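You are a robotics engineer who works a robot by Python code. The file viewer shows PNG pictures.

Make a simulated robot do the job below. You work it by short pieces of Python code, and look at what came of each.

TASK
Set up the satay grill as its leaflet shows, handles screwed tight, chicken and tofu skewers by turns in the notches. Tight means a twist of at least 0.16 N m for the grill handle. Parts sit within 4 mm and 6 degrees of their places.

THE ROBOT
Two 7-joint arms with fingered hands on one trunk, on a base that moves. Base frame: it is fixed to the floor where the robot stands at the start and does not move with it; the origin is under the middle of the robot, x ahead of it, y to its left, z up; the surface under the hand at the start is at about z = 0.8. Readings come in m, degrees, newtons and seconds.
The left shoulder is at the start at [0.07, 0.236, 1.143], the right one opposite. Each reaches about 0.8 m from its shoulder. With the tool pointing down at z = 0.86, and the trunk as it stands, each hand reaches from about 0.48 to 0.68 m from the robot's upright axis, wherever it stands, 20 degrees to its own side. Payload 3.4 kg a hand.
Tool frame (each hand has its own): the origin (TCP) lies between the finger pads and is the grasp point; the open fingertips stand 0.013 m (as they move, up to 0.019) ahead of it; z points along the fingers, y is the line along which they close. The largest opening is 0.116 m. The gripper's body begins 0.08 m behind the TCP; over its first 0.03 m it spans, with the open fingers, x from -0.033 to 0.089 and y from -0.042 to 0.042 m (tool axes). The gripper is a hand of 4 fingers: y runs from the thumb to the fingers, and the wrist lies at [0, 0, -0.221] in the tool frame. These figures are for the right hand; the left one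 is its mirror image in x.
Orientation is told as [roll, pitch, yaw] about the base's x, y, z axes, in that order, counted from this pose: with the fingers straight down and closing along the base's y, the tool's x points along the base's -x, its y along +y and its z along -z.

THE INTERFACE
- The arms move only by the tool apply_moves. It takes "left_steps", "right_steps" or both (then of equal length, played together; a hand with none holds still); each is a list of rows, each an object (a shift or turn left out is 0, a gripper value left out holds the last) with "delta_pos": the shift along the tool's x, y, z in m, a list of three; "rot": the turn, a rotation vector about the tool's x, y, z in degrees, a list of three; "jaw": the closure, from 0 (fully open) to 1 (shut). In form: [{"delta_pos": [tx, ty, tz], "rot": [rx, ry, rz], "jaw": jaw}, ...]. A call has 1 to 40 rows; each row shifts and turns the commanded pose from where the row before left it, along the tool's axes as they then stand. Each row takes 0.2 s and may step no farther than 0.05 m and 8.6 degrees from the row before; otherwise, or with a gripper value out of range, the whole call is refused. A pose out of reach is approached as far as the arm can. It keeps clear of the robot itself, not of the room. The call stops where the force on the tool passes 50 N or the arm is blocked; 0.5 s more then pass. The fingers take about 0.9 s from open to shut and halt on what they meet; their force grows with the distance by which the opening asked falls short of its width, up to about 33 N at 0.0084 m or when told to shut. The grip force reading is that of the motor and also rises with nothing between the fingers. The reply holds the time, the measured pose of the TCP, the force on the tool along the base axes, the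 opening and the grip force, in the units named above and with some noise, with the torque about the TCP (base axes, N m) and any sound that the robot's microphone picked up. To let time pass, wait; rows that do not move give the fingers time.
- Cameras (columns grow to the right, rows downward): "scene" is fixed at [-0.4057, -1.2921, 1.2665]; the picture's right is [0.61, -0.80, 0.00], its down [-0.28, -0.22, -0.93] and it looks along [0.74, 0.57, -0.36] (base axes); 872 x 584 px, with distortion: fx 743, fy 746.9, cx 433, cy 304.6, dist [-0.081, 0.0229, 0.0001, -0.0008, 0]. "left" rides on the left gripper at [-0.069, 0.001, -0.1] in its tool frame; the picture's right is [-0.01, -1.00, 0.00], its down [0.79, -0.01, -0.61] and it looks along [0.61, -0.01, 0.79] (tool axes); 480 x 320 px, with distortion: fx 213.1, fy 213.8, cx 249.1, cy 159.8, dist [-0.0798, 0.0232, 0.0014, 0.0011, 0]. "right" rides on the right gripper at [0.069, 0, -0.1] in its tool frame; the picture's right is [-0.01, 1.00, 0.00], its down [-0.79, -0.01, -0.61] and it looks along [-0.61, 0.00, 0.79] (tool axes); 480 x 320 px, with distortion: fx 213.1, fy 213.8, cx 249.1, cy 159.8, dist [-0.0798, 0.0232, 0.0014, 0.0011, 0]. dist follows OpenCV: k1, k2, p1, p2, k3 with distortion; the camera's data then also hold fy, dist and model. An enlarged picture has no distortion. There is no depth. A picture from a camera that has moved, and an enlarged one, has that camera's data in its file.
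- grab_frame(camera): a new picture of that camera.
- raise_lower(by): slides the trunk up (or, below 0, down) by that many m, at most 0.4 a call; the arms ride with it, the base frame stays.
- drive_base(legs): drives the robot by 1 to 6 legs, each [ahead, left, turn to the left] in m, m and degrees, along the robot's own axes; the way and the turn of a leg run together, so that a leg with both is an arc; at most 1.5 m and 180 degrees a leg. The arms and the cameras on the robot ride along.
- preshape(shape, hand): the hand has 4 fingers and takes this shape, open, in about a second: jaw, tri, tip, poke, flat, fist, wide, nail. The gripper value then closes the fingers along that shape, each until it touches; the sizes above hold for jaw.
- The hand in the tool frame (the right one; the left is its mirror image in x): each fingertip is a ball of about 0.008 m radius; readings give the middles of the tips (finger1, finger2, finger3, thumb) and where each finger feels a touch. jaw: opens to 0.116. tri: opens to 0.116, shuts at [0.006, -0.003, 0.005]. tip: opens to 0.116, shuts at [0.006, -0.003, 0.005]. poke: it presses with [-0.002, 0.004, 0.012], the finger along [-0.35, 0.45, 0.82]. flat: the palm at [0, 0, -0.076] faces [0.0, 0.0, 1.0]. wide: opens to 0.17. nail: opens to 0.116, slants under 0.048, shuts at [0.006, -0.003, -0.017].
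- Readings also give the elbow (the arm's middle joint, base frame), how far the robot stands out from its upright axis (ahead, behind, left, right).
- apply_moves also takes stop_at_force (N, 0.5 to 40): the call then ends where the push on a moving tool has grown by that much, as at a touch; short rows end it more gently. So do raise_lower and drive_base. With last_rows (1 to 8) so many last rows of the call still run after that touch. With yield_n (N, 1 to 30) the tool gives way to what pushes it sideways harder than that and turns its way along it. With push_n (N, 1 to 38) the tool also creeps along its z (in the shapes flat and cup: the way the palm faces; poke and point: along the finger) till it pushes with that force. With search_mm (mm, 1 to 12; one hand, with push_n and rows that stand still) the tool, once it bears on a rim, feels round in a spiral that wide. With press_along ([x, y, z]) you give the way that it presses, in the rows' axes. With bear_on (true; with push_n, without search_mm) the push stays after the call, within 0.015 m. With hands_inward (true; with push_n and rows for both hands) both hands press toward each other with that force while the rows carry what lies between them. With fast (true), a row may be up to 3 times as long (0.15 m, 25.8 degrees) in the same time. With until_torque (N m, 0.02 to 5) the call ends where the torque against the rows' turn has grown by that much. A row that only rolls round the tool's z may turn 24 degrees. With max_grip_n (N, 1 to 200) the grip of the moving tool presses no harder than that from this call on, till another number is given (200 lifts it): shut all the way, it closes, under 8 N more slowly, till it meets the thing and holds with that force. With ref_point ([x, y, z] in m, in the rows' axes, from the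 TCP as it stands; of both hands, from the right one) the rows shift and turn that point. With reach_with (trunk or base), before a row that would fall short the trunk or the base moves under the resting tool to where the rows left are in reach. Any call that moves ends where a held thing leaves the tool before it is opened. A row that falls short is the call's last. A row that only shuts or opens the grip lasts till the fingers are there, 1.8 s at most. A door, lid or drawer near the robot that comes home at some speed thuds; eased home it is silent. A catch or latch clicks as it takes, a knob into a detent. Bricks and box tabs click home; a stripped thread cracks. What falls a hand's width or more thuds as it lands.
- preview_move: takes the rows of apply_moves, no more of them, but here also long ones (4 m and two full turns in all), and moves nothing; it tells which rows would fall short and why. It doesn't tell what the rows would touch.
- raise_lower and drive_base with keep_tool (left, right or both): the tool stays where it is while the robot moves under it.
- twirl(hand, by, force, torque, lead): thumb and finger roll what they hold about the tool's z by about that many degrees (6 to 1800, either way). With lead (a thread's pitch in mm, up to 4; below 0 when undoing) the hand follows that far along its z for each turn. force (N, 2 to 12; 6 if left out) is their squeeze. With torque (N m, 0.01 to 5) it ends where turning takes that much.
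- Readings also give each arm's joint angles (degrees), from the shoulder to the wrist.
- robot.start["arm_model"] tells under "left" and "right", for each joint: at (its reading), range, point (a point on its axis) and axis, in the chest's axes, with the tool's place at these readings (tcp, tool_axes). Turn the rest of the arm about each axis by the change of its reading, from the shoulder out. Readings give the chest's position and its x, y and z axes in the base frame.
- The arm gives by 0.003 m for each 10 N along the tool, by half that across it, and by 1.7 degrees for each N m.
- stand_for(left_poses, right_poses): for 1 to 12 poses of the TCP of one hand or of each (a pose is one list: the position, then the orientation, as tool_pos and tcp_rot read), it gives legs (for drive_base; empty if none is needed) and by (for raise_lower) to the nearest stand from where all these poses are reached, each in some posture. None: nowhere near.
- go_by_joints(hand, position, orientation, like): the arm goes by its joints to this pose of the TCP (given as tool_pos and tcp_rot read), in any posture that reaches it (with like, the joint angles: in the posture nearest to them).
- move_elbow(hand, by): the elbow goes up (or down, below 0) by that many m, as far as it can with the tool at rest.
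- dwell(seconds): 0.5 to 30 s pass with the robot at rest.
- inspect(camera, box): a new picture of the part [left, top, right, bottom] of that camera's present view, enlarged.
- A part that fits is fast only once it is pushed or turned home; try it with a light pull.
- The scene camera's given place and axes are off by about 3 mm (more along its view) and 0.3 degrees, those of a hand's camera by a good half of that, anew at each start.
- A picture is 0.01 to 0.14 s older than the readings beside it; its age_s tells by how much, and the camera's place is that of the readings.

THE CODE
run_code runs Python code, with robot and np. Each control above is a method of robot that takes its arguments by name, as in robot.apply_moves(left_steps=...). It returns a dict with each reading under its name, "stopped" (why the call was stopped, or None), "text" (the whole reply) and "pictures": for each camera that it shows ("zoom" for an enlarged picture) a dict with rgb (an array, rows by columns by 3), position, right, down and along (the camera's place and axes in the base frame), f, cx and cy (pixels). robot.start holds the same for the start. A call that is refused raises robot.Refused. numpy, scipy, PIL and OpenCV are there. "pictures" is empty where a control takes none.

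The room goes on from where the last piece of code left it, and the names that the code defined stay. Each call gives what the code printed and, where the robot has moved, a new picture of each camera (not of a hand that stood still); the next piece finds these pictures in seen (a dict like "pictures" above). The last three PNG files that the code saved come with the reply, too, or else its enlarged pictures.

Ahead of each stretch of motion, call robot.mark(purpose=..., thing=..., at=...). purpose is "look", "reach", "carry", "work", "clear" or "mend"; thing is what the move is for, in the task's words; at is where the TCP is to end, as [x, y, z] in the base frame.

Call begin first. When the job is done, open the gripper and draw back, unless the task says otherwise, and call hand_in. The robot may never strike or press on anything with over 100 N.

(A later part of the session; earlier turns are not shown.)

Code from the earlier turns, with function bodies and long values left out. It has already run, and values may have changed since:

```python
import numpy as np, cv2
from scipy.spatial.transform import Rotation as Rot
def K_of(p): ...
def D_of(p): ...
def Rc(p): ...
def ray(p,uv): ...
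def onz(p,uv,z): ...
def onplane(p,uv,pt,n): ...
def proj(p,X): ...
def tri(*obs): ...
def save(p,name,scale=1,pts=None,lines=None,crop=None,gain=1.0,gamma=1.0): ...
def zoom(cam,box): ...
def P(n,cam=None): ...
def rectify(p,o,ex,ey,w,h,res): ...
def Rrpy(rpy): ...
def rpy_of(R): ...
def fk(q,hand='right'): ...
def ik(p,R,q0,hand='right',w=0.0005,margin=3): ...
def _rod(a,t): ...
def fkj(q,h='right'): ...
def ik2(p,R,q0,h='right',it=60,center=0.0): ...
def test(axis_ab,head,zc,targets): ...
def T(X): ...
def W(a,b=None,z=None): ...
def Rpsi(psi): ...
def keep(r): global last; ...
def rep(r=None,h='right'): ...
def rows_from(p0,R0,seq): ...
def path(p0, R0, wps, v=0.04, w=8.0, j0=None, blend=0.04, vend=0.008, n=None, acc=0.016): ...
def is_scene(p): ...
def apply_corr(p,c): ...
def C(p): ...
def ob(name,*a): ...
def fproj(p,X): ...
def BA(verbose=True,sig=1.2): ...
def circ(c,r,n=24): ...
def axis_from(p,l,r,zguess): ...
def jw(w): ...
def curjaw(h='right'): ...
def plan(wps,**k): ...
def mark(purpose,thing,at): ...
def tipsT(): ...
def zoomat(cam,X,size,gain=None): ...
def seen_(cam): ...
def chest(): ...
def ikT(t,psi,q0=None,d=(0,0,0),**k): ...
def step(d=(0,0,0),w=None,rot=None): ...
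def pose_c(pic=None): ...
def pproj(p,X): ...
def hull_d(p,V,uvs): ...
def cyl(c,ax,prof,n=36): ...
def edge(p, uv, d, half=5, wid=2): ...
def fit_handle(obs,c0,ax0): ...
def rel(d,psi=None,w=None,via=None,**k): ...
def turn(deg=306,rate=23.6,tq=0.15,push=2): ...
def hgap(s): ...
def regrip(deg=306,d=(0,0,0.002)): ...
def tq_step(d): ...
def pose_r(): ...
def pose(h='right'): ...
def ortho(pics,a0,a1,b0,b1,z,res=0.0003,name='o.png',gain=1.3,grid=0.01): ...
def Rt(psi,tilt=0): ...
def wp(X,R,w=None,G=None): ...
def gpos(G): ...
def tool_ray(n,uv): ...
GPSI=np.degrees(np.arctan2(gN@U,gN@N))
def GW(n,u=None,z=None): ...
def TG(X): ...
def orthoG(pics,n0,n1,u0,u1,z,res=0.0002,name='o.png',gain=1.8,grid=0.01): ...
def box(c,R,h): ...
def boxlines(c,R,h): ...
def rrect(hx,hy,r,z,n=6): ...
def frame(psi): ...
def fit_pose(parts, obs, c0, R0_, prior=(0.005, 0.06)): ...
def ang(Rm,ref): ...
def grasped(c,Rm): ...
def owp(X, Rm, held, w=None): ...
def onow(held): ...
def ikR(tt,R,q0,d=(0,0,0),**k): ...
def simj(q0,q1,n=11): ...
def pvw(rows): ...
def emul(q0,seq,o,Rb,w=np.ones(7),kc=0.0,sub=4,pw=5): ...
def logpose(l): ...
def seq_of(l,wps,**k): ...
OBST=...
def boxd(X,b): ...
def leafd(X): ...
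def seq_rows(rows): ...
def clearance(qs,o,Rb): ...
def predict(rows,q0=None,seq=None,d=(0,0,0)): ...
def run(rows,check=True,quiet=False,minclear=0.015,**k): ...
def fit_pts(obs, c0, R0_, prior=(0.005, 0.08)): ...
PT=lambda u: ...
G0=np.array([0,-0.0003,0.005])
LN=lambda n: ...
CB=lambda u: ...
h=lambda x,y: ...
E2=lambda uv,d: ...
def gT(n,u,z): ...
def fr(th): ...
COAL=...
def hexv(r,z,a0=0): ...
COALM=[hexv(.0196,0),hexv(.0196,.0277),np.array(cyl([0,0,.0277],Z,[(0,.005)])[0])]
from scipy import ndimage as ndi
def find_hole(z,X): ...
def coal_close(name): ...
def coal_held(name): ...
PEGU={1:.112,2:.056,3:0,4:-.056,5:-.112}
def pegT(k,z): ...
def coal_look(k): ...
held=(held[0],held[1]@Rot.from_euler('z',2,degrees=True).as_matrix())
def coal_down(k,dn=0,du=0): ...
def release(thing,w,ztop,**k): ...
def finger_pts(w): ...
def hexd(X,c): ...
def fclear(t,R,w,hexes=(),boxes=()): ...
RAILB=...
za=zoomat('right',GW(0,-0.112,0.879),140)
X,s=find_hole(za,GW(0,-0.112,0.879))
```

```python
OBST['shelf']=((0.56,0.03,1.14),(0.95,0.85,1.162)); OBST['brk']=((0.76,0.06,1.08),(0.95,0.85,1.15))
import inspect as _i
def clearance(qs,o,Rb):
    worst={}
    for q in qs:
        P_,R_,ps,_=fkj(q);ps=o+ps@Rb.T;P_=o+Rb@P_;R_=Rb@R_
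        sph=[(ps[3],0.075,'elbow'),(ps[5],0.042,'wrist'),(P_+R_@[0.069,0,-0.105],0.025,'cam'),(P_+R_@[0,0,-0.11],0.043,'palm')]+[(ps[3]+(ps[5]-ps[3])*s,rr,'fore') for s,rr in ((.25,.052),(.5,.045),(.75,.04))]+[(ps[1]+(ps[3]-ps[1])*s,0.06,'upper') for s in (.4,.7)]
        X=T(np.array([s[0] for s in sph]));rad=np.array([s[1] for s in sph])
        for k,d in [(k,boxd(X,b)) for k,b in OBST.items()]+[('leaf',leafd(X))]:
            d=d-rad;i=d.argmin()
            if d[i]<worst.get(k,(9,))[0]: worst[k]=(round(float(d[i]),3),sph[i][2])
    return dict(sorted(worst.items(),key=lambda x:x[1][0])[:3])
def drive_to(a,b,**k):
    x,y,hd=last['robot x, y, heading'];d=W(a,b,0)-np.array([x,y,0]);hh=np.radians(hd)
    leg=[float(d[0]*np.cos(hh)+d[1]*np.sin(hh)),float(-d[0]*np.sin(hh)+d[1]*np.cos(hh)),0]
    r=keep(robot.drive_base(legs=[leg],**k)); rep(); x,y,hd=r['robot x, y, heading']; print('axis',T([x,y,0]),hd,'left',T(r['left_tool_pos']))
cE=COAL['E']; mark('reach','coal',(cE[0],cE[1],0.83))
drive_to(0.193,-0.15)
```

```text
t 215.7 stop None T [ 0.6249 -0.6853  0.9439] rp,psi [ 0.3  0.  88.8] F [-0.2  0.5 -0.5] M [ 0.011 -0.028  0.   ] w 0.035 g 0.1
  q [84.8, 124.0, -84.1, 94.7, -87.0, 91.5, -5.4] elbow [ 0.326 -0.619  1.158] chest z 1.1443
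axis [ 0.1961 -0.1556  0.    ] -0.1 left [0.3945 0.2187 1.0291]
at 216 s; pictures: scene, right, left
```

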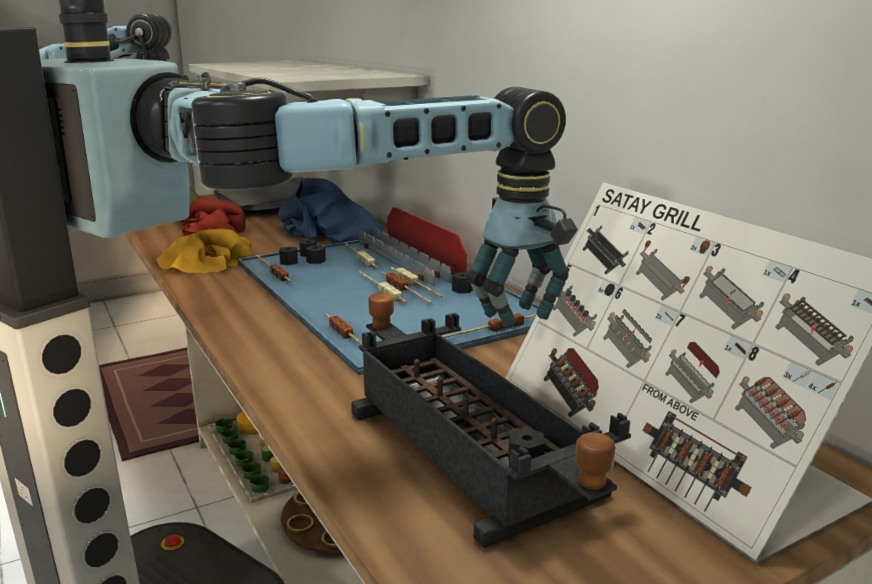

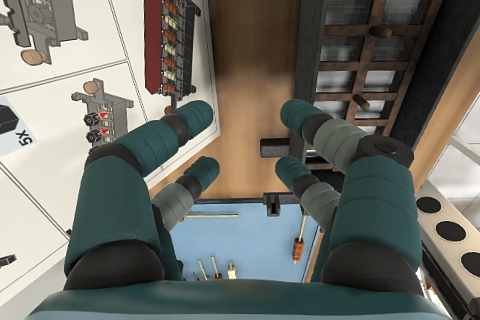

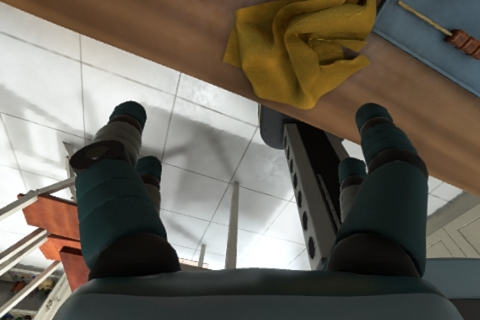

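```python
def coal_aim(name,psi,w,zg=0.831):
    c=COAL[name];z=zoomat('right',W(c[0],c[1],0.83),150)
    X,s=find_hole(z,W(c[0],c[1],0.8364));p,R=pose_c();off=T(X-(p+R@G0));print('hole',T(X),'score',round(s,1),'off',off)
    save(z,'a.png',2,lines=[X-[0,0,.0277]+L@frame(c[2]).T for L in COALM[1:]],gain=1.6)
    assert np.hypot(*off[:2])<0.008 and s>3
    t=T(pose()[0]);tt=t+[off[0],off[1],0]
    rows=plan([((tt[0],tt[1],t[2]-0.008),psi,w),((tt[0],tt[1],zg),psi,w)],v=0.012,acc=0.008,vend=0.004,blend=0.004)
    run(rows,quiet=True,minclear=0.008)
def coal_close(name):
    c=COAL[name];z=zoomat('right',W(c[0],c[1],0.83),180)
    X,s=find_hole(z,W(c[0],c[1],0.8364));p,R=pose_c();off=T(X-(p+R@G0));print('hole',T(X),'score',round(s,1),'off',off)
    assert np.hypot(*off[:2])<0.005 and s>3
    run([step((off[0],off[1],0),0.022),{'jaw':1.0},{},{},{}],check=False,max_grip_n=18);print(last['right_fingertips'])
def coal_held(name):
    # fit the top hexagon and hole in the hand camera
    p,R=pose_c();c=COAL[name];z=zoomat('right',p+R@[0,0,0.0],180)
    X,s=find_hole(z,np.r_[(p+R@G0)[:2],0.8366])
    g=ndi.gaussian_filter(np.asarray(z['rgb']).astype(float),(1,1,0))
    ts=np.linspace(.15,.85,8)[:,None]
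    def sc(x):
        Rm=frame(c[2]+x[3]);tot=0
        o,d=np.array(z['position']),X-np.array(z['position']);Xc=X+d*(x[2]/d[2])+[x[0],x[1],0]
        for rr,sg in ((1,1),):
            Vi=Xc+hexv(.0190,0)@Rm.T;Vo=Xc+hexv(.0203,0)@Rm.T
            a=pproj(z,np.vstack([Vi[i]*(1-ts)+Vi[i+1]*ts for i in range(6)]));b=pproj(z,np.vstack([Vo[i]*(1-ts)+Vo[i+1]*ts for i in range(6)]))
            f=lambda u:np.array([ndi.map_coordinates(g[...,k],[u[:,1],u[:,0]],order=1) for k in range(3)])
            tot+=np.minimum(np.linalg.norm(f(a)-f(b),axis=0),25).mean()
        return tot,Xc,Rm
    best=max((sc((0,0,dz,da))[0],dz,da) for dz in (0,) for da in np.arange(-8,8.1,0.5))
    _,Xc,Rm=sc((0,0,best[1],best[2]));Xc=Xc-[0,0,0.0277]
    hd=grasped(Xc,Rm);print('held',hd[0],'dyaw',best[2],round(s,1))
    save(z,'b.png',2,lines=[Xc+L@Rm.T for L in COALM[1:]],gain=1.6)
    return hd
psi=90+cE[2]
rows=plan([((0.64,-0.58,0.945),85,0.032),((0.77,-0.33,0.925),66,0.03),((cE[0],cE[1],0.895),psi,0.03),((cE[0],cE[1],0.866),psi,0.03)],blend=0.04)
run(rows); coal_aim('E',psi,0.03); coal_close('E'); held=coal_held('E')
```

```text
pred q [78, 60, -83, 87, -96, 86, 78] elbow [ 0.581 -0.492  1.114] err 0.0 clear {'wall': (0.073, 'palm'), 'shield0': (0.087, 'palm'), 'table': (0.095, 'palm')}
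t 219.6 stop None T [ 0.8016 -0.2792  0.8638] rp,psi [-0.1 -0.1 62. ] F [-0.8 -0.2 -0.1] M [-0.015 -0.017  0.   ] w 0.0306 g 0.0
  q [77.2, 60.3, -83.3, 87.8, -96.3, 85.1, 77.9] elbow [ 0.584 -0.493  1.112] chest z 1.146
  | right joints allow a turn about the tool's z of: [90.0, -250.0]
hole [ 0.8041 -0.2805  0.8364] score 11.8 off [ 0.0022 -0.0023 -0.0231]
hole [ 0.803  -0.279   0.8364] score 11.9 off [-0.0016  0.0014  0.0073]
t 222.8 stop None T [ 0.804  -0.281   0.8337] rp,psi [-0.1  0.1 61.5] F [0.6 0.  4.8] M [-0.052  0.022 -0.03 ] w 0.0119 g 6.4
  q [74.2, 59.1, -84.2, 85.3, -97.5, 81.6, 77.4] elbow [ 0.584 -0.486  1.104] chest z 1.1461
  | right_touch: [[0.0152, 0.0106, 0.0073], -, [-0.0141, -0.0125, 0.0068], -]
  | right joints allow a turn about the tool's z of: [90.0, -250.0]
[[0.0187, 0.013, 0.0073], [-0.0184, 0.0175, 0.0036], [-0.0188, -0.015, 0.007], [0.0187, -0.0185, 0.0045]]
held [-0.0002 -0.0019  0.026 ] dyaw 5.0 11.7
at 223 s; pictures: scene, right, a.png, b.png
```

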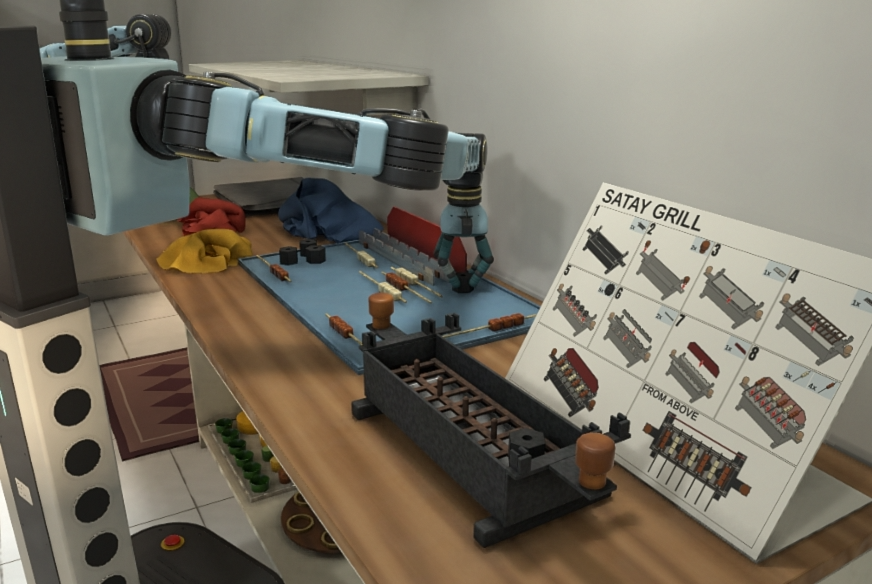

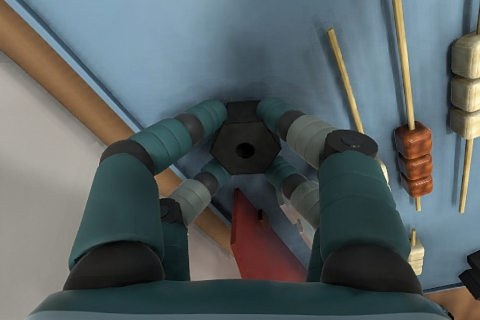

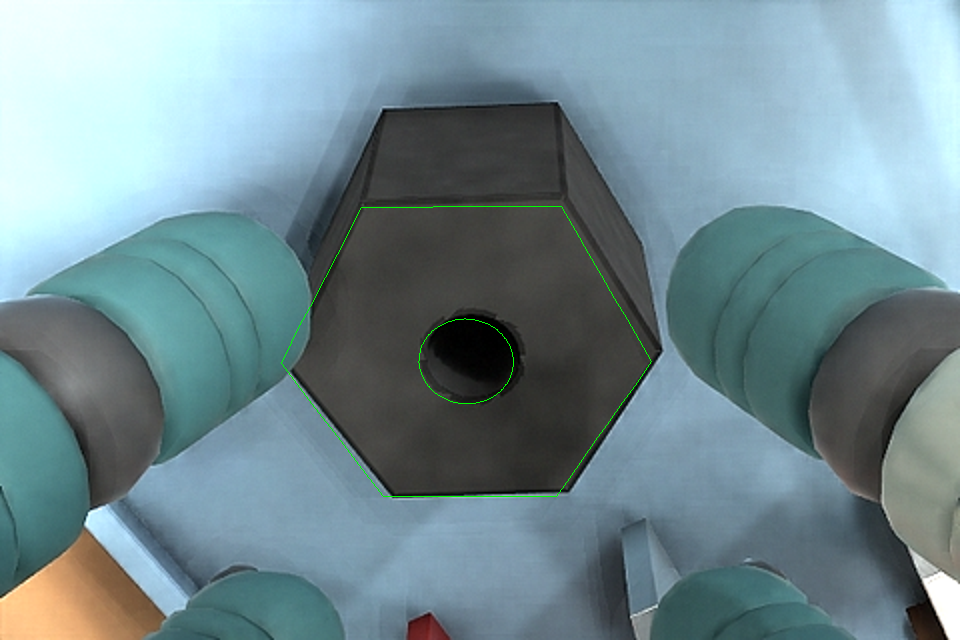

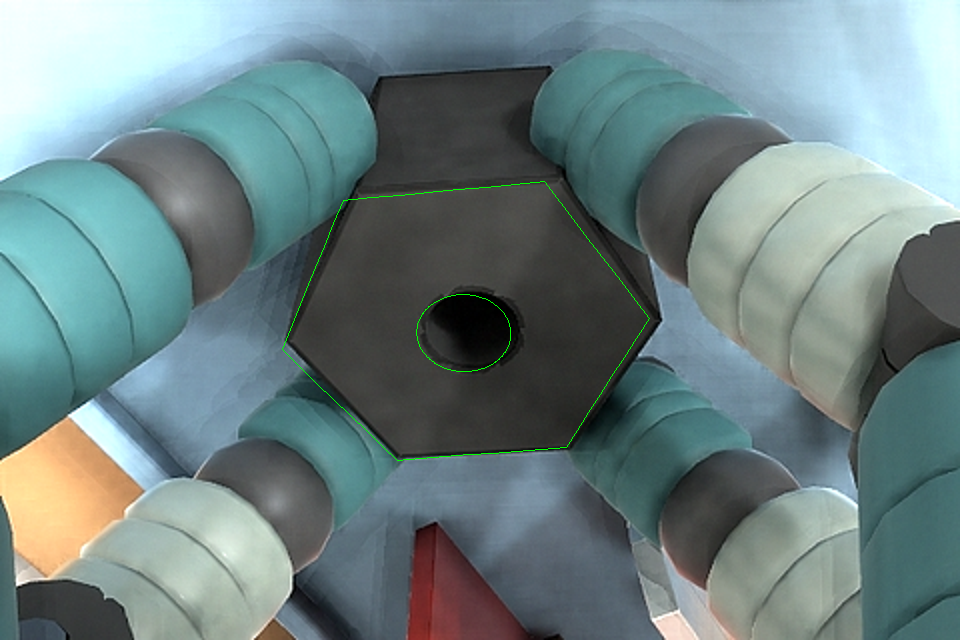

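```python
def fit_hex(z,X,a0,rng=0.003,free_z=False):
    g=ndi.gaussian_filter(np.asarray(z['rgb']).astype(float).mean(2),0.6);ts=np.linspace(.1,.9,12)[:,None]
    ring=lambda r:(lambda V:np.vstack([V[i]*(1-ts)+V[i+1]*ts for i in range(6)]))(hexv(r,0))
    Vi,Vo=ring(.0187),ring(.0197);d=X-np.array(z['position'])
    f=lambda V:(lambda u:ndi.map_coordinates(g,[u[:,1],u[:,0]],order=1))(pproj(z,V))
    def get(x): return X+[x[0],x[1],0]+d*x[3]/d[2],frame(a0+x[2])
    def sc(x):
        c,Rm=get(x);return (f(c+Vi@Rm.T)-f(c+Vo@Rm.T)).clip(-3,12).mean()
    best=np.zeros(4)
    for st,n,sa,na in ((0.0005,int(rng/0.0005),1.5,5),(0.00015,3,0.4,3)):
        cs=[best+[i*st,j*st,k*sa,0] for i in range(-n,n+1) for j in range(-n,n+1) for k in range(-na,na+1)]
        s=[sc(c) for c in cs];best=cs[int(np.argmax(s))]
    c,Rm=get(best);return c,a0+best[2],max(s)
def coal_see(X0,a0,size=170,name='a.png'):
    z=zoomat('right',X0-[0,0,0.005],size);X,s=find_hole(z,X0);X,a,s2=fit_hex(z,X,a0,0.002)
    save(z,name,2,lines=[X-[0,0,.0277]+L@frame(a).T for L in COALM[1:]],gain=1.6);print('coal',T(X),'yaw',round(a,1),'score',round(s,1),round(s2,1))
    assert s>3 and s2>2.5
    return X,a
def coal_held(name):
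    p,R=pose_c();X,a=coal_see(np.r_[(p+R@G0)[:2],0.8366],COAL[name][2],name='b.png')
    hd=grasped(X-[0,0,0.0277],frame(a));print('held',hd[0]);return hd
run([{'jaw':1.0},{}],check=False,max_grip_n=18); print(last['right_fingertips'])
held=coal_held('E')
```

```text
t 223.5 stop None T [ 0.802  -0.2803  0.833 ] rp,psi [ 0.1  0.1 61.6] F [0.1 0.4 2.7] M [ 0.068  0.018 -0.01 ] w 0.0115 g 18.6
  q [74.1, 59.1, -84.3, 85.3, -97.4, 81.5, 77.3] elbow [ 0.583 -0.491  1.105] chest z 1.146
  | right_touch: [[0.0143, 0.009, 0.006], [-0.0136, 0.0082, 0.0025], [-0.013, -0.0103, 0.0064], [0.0147, -0.0097, 0.003]]
  | right joints allow a turn about the tool's z of: [90.0, -250.0]
[[0.0187, 0.0115, 0.0062], [-0.0191, 0.012, 0.0028], [-0.0191, -0.0128, 0.0063], [0.0186, -0.0123, 0.0033]]
coal [ 0.8047 -0.2798  0.8366] yaw -24.4 score 11.2 7.6
held [-0.0003 -0.0011  0.0256]
at 224 s; pictures: scene, b.png
```

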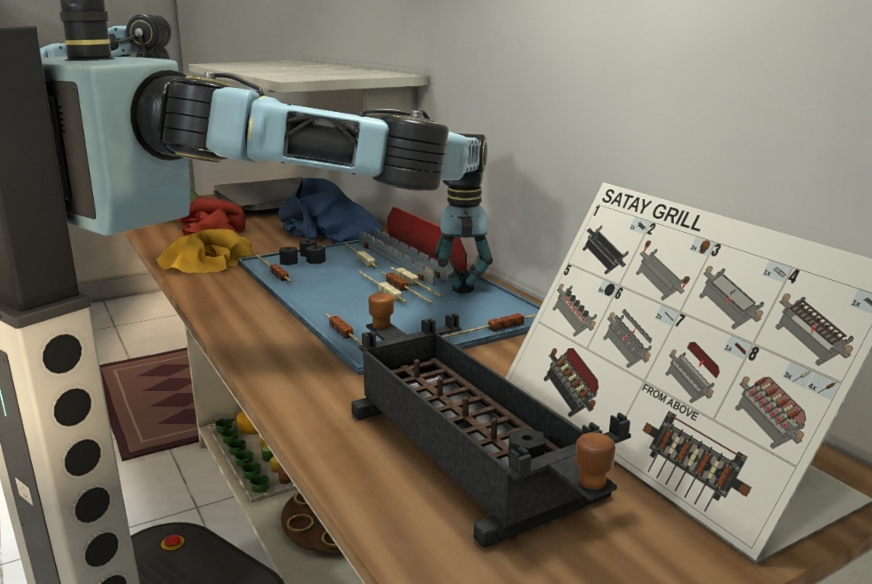

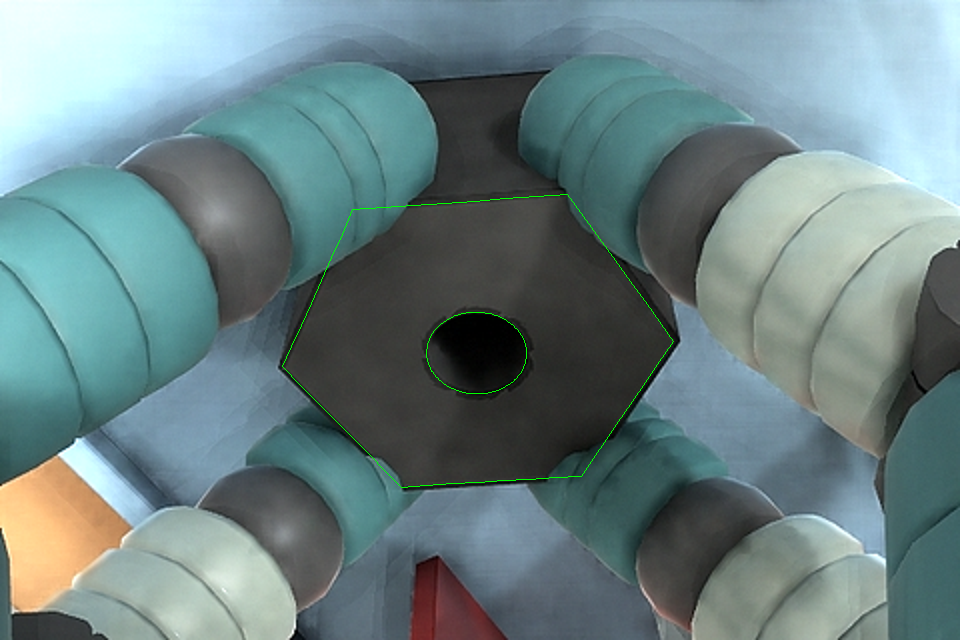

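```python
def pegT(k,z): return gT(0.0,PEGU[k],z)
mark('carry','coal',pegT(4,0.875))
c,Rm=onow(held);t=T(c)
rows=plan([owp((t[0]-0.005,t[1]-0.01,0.875),Rm,held),owp((0.61,-0.55,0.93),frame(-5),held),owp(pegT(4,0.925),frame(GPSI),held),owp(pegT(4,0.886),frame(GPSI),held)],blend=0.04)
run(rows); za,zb=coal_look(4)
```

```text
pred q [84, 135, -93, 81, -85, 84, -27] elbow [ 0.274 -0.608  1.162] err 0.0 clear {'table': (0.072, 'palm'), 'wall': (0.073, 'palm'), 'shield0': (0.074, 'palm')}
t 228.9 stop None T [ 0.5216 -0.7897  0.9108] rp,psi [ 0.  -0.1 86.5] F [ 0.4  0.1 -0.8] M [-0.007 -0.035  0.01 ] w 0.0096 g 18.2
  q [89.7, 134.9, -92.2, 81.9, -89.4, 87.6, -27.1] elbow [ 0.273 -0.608  1.147] chest z 1.1456
  | right_touch: [[0.015, 0.0079, 0.006], [-0.014, 0.0082, 0.0022], [-0.0144, -0.0108, 0.0062], [0.0162, -0.0088, 0.0033]]
  | right joints allow a turn about the tool's z of: [200.0, -140.0]
est [ 0.0007 -0.0569  0.886 ]
at 229 s; pictures: scene, right, a.png, b.png
```

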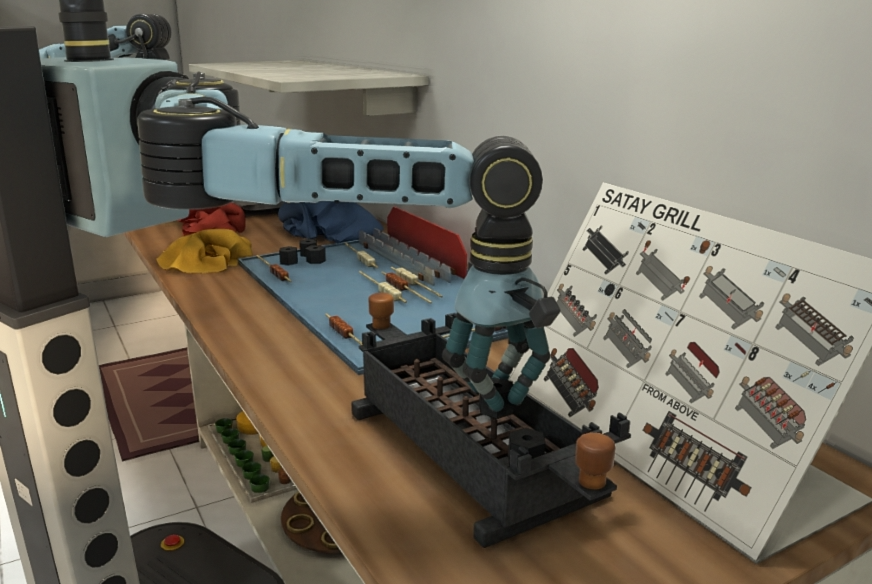

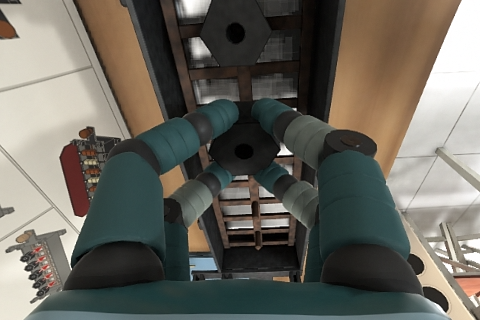

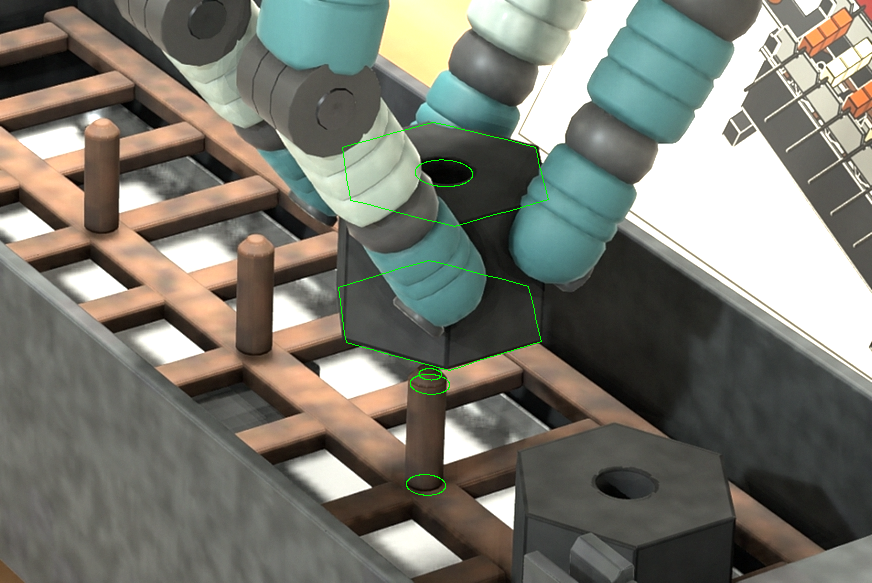

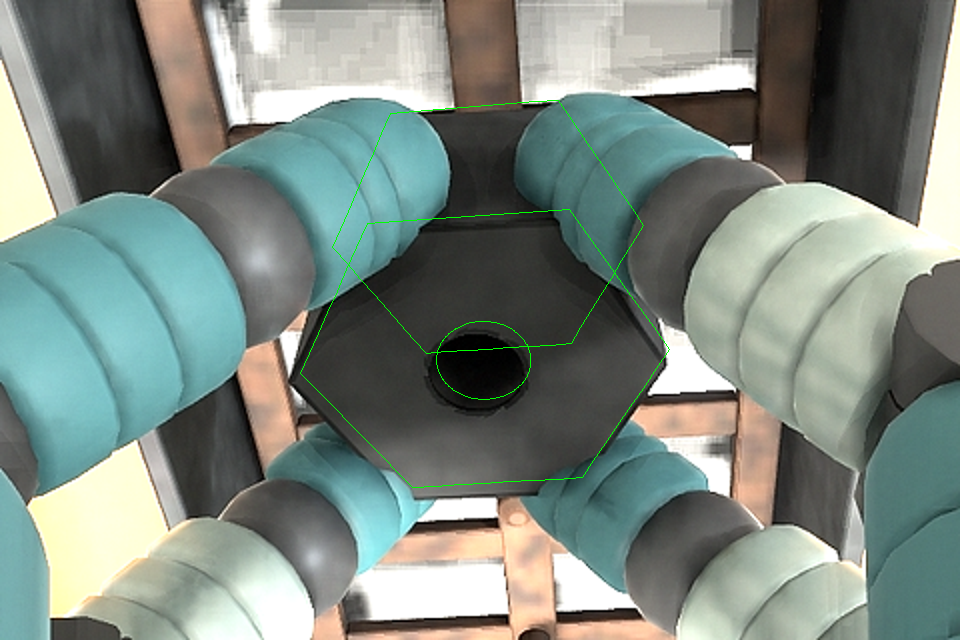

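```python
def coal_down(k,dn=0,du=0,dy=0):
    tg=lambda z:gT(-0.0003+dn,du+PEGU[k],z);Rm=frame(GPSI+dy)
    rows=plan([owp(tg(0.880),Rm,held),owp(tg(0.870),Rm,held),owp(tg(0.847),Rm,held)],v=0.005,acc=0.004,vend=0.002,blend=0.002)
    run(rows,stop_at_force=3,check=False,quiet=True)
    c,Rm=onow(held);print('est',TG(c)); return TG(c)
e=coal_down(4,dy=0.8)
assert e[2]<0.855
release('coal',0.032,0.935)
X,a=coal_see(GW(0,PEGU[4],0.879),GPSI,140); print(TG(X),a-GPSI)
```

```text
t 231.4 stop stopped in row 9 (right hand): the force on the tool changed by as much as was asked; the commanded pose now lies on the row's line, as far along as the tool got T [ 0.5201 -0.7889  0.8758] rp,psi [ 0.3  0.4 87.6] F [ 0.6  0.2 -0.3] M [ 0.004 -0.009  0.02 ] w 0.0096 g 17.6
  q [91.0, 134.4, -98.3, 81.4, -89.8, 82.5, -27.9] elbow [ 0.275 -0.61   1.136] chest z 1.1455
  | right_touch: [[0.0149, 0.0081, 0.0062], [-0.0144, 0.0074, 0.0029], [-0.0155, -0.0116, 0.007], [0.0163, -0.0089, 0.0031]]
  | right joints allow a turn about the tool's z of: [200.0, -140.0]
  | stopped in row 9 (right hand): the force on the tool changed by as much as was asked; the commanded pose now lies on the row's line, as far along as the tool got
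est [-0.0011 -0.0567  0.8512]
coal [ 0.5217 -0.7887  0.879 ] yaw -3.5 score 12.0 12.0
[-0.0005 -0.0572  0.879 ] -4.1
at 234 s; pictures: scene, right, a.png
```

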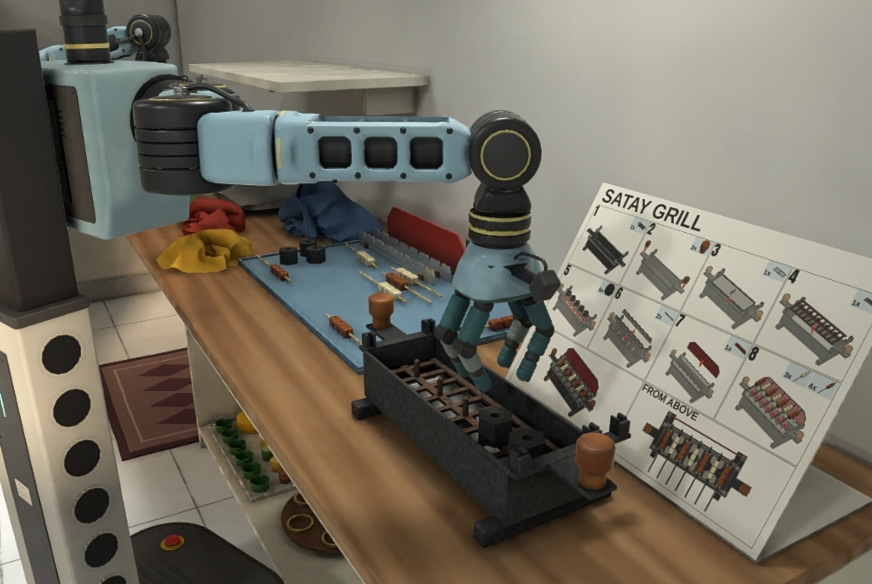

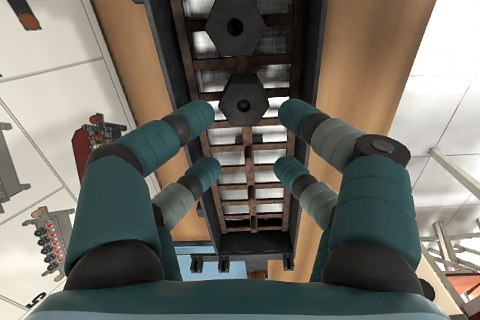

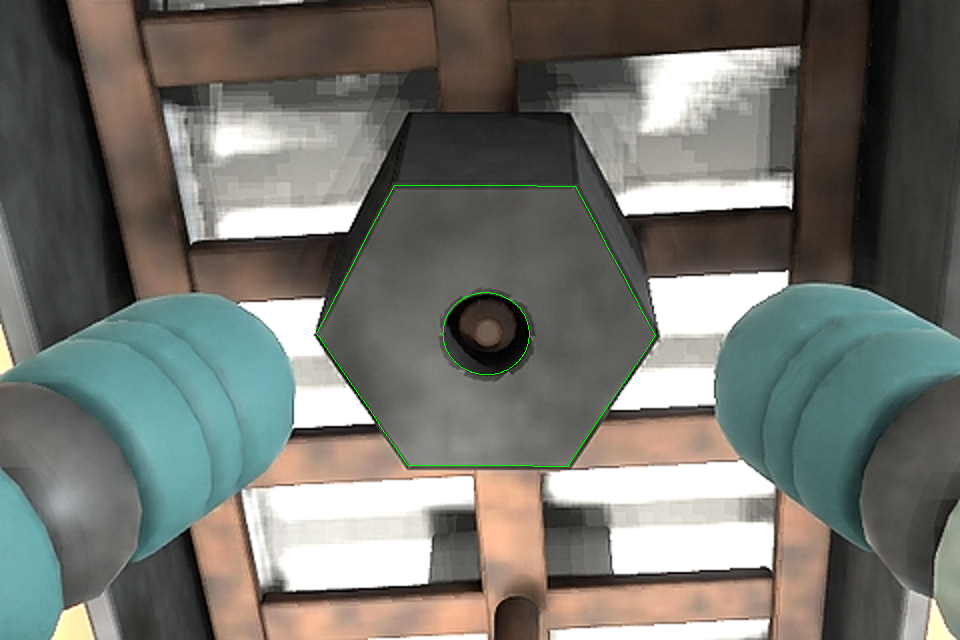

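```python
def coal_aim(name,psi,w,zg=0.831):
    c=COAL[name];X,a=coal_see(W(c[0],c[1],0.8364),c[2],150);p,R=pose_c();off=T(X-(p+R@G0));print('off',off)
    assert np.hypot(*off[:2])<0.008
    t=T(pose()[0]);tt=t+[off[0],off[1],0];psi=psi+(a-c[2])
    rows=plan([((tt[0],tt[1],t[2]-0.006),psi,w),((tt[0],tt[1],zg),psi,w)],v=0.01,acc=0.007,vend=0.004,blend=0.003)
    run(rows,quiet=True,minclear=0.008)
def coal_close(name):
    c=COAL[name];X,a=coal_see(W(c[0],c[1],0.8364),c[2],170);p,R=pose_c();off=T(X-(p+R@G0));print('off',off)
    assert np.hypot(*off[:2])<0.005
    run([step((off[0],off[1],0),0.022),{'jaw':1.0},{'jaw':1.0}],check=False,max_grip_n=18,quiet=True)
    if last['right_gripper_force']<14: run([{'jaw':1.0},{}],check=False,quiet=True)
    rep()
cB=COAL['B'];psi=150+cB[2]; mark('reach','coal',(cB[0],cB[1],0.831))
rows=plan([((0.545,-0.66,0.95),92,0.03),((0.585,-0.47,0.95),110,0.03),((0.585,-0.16,0.875),148,0.028),((cB[0],-0.06,0.861),psi,0.028),((cB[0],cB[1],0.860),psi,0.028)],blend=0.05)
run(rows,minclear=0.012); print(T(pose()[0]))
X,a=coal_see(W(cB[0],cB[1],0.8364),cB[2],150)
```

```text
pred q [78, 13, -87, 91, -102, 90, 35] elbow [ 0.608 -0.272  1.084] err 0.0 clear {'shelf': (0.017, 'wrist'), 'table': (0.086, 'palm'), 'hL': (0.093, 'palm')}
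t 239.4 stop None T [0.5867 0.0301 0.8605] rp,psi [  0.   -0.1 155.2] F [-0.4  0.  -1. ] M [ 0.034 -0.029  0.   ] w 0.0291 g 0.0
  q [77.9, 13.4, -86.9, 91.7, -101.9, 90.4, 35.2] elbow [ 0.612 -0.276  1.086] chest z 1.1416
  | right joints allow a turn about the tool's z of: [140.0, -200.0]
[0.5864 0.0309 0.8608]
coal [0.584  0.0327 0.8364] yaw 6.1 score 12.0 11.8
at 239 s; pictures: scene, right, a.png
```

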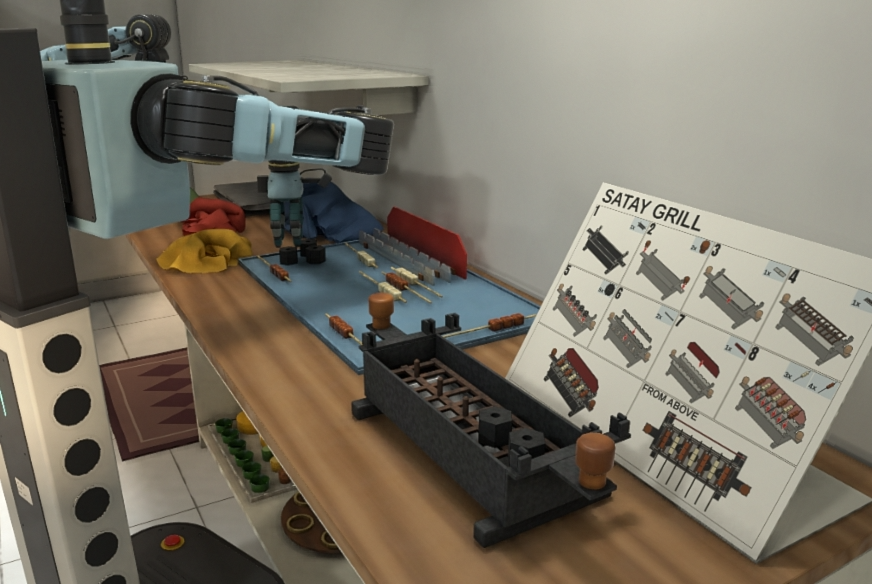

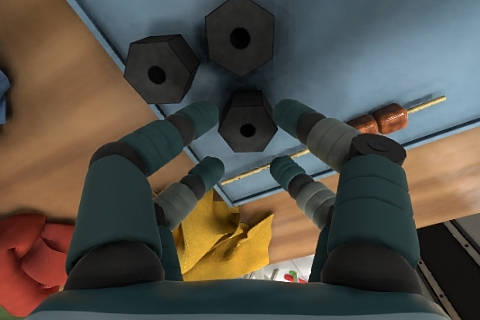

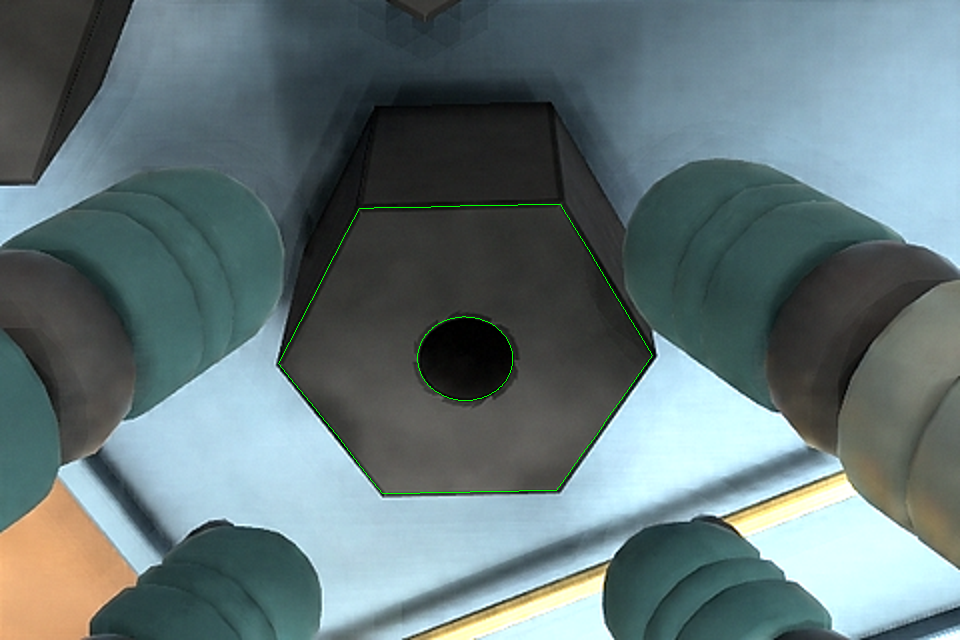

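```python
for nm in 'CD':
    c=COAL[nm];X,a=coal_see(W(c[0],c[1],0.8364),c[2],130,name='c.png')
zsk2=C(zoom('right',[330,75,470,170]))
coal_aim('B',psi,0.028); coal_close('B'); held=coal_held('B')
```

```text
coal [0.6388 0.0638 0.8364] yaw 6.1 score 12.0 12.0
coal [0.6346 0.0128 0.8364] yaw -25.3 score 12.0 11.7
coal [0.584  0.0327 0.8364] yaw 6.2 score 12.0 11.8
off [-0.0021  0.0006 -0.0197]
coal [0.5836 0.0303 0.8364] yaw 6.1 score 12.0 11.8
off [-0.0007  0.      0.0092]
t 242.4 stop None T [0.5847 0.0296 0.8303] rp,psi [ -0.1   0.  156.2] F [ 0.1 -0.3 -0.2] M [-0.018 -0.008  0.   ] w 0.0162 g 18.0
  q [75.4, 12.9, -89.2, 90.2, -104.2, 87.5, 33.7] elbow [ 0.611 -0.276  1.072] chest z 1.1416
  | right_touch: [[0.015, 0.0096, 0.0052], [-0.015, 0.007, 0.0045], [-0.0149, -0.0097, 0.0065], [0.016, -0.0092, 0.0038]]
  | right joints allow a turn about the tool's z of: [140.0, -200.0]
coal [0.5845 0.0319 0.8366] yaw 4.3 score 12.0 7.2
held [-0.0004 -0.0019  0.0234]
at 242 s; pictures: scene, right, c.png, a.png, b.png
```

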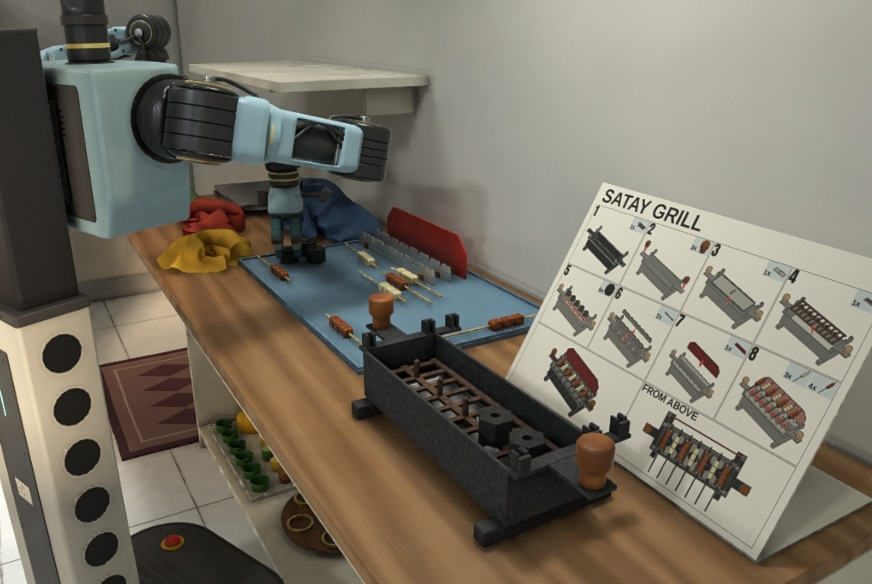

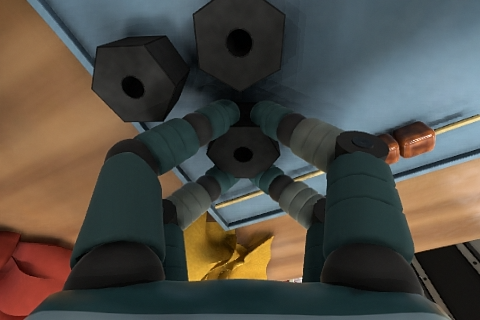

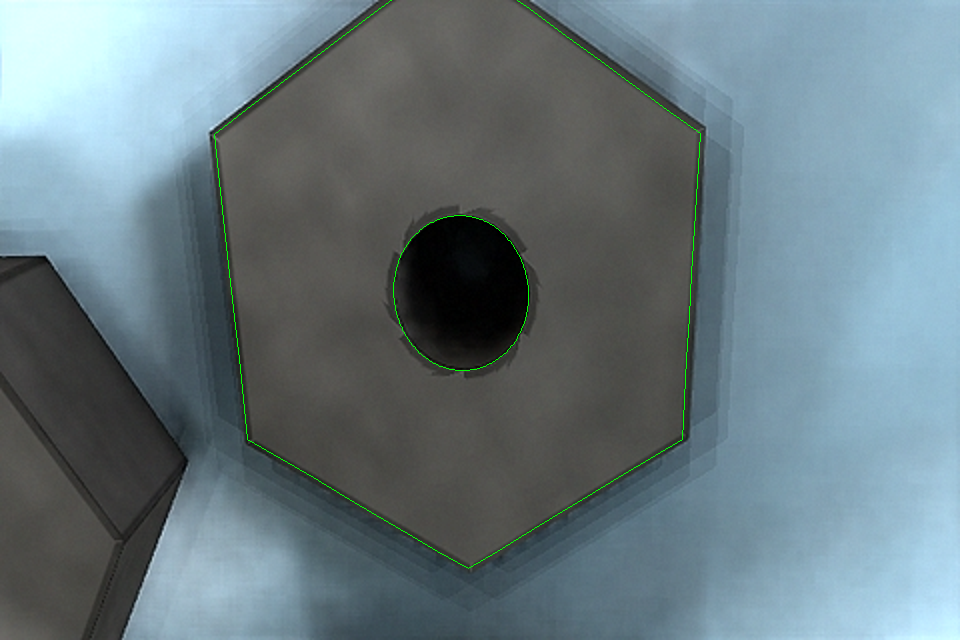

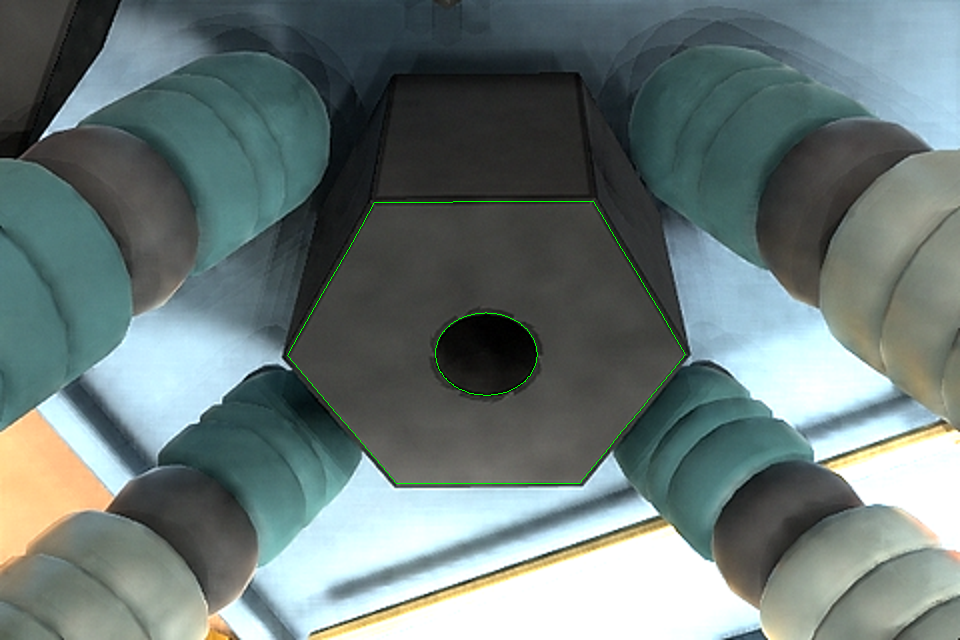

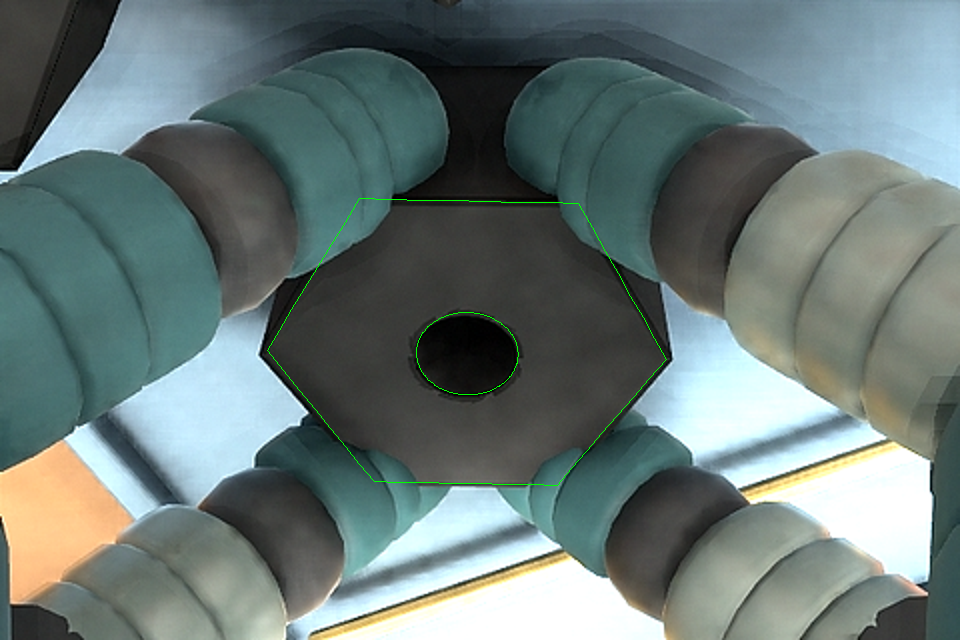

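```python
RCO=Rpsi(91.2).T@frame(GPSI)
held=(np.array([0.0003,-0.0021,0.0225]),RCO)
def coal_carry(k,exit_wps):
    mark('carry','coal',pegT(k,0.875))
    rows=plan(exit_wps+[((0.585,-0.46,0.965),105),owp(gT(0.02,0.13,0.942),frame(GPSI),held),owp(pegT(k,0.925),frame(GPSI),held),owp(pegT(k,0.886),frame(GPSI),held)],blend=0.04)
    run(rows,minclear=0.012)
coal_carry(3,[((0.583,0.029,0.858),156),((0.58,-0.05,0.861),152),((0.583,-0.16,0.88),140)])
za,zb=coal_look(3)
```

```text
pred q [86, 141, -92, 98, -88, 85, -22] elbow [ 0.245 -0.596  1.155] err 0.0 clear {'shelf': (0.019, 'wrist'), 'table': (0.07, 'palm'), 'grill': (0.09, 'palm')}
t 248.6 stop None T [ 0.5214 -0.7299  0.909 ] rp,psi [ 0.1  0.2 91.2] F [-0.2  1.6  0. ] M [-0.033 -0.025 -0.02 ] w 0.0156 g 18.3
  q [88.8, 141.1, -91.7, 98.8, -89.7, 87.4, -21.0] elbow [ 0.243 -0.602  1.145] chest z 1.1414
  | right_touch: [[0.0151, 0.0078, 0.0049], [-0.0152, 0.006, 0.0049], [-0.0157, -0.0103, 0.0053], [0.0176, -0.0091, 0.0045]]
  | right joints allow a turn about the tool's z of: [190.0, -150.0]
est [0.0022 0.0013 0.8875]
at 249 s; pictures: scene, right, a.png, b.png
```

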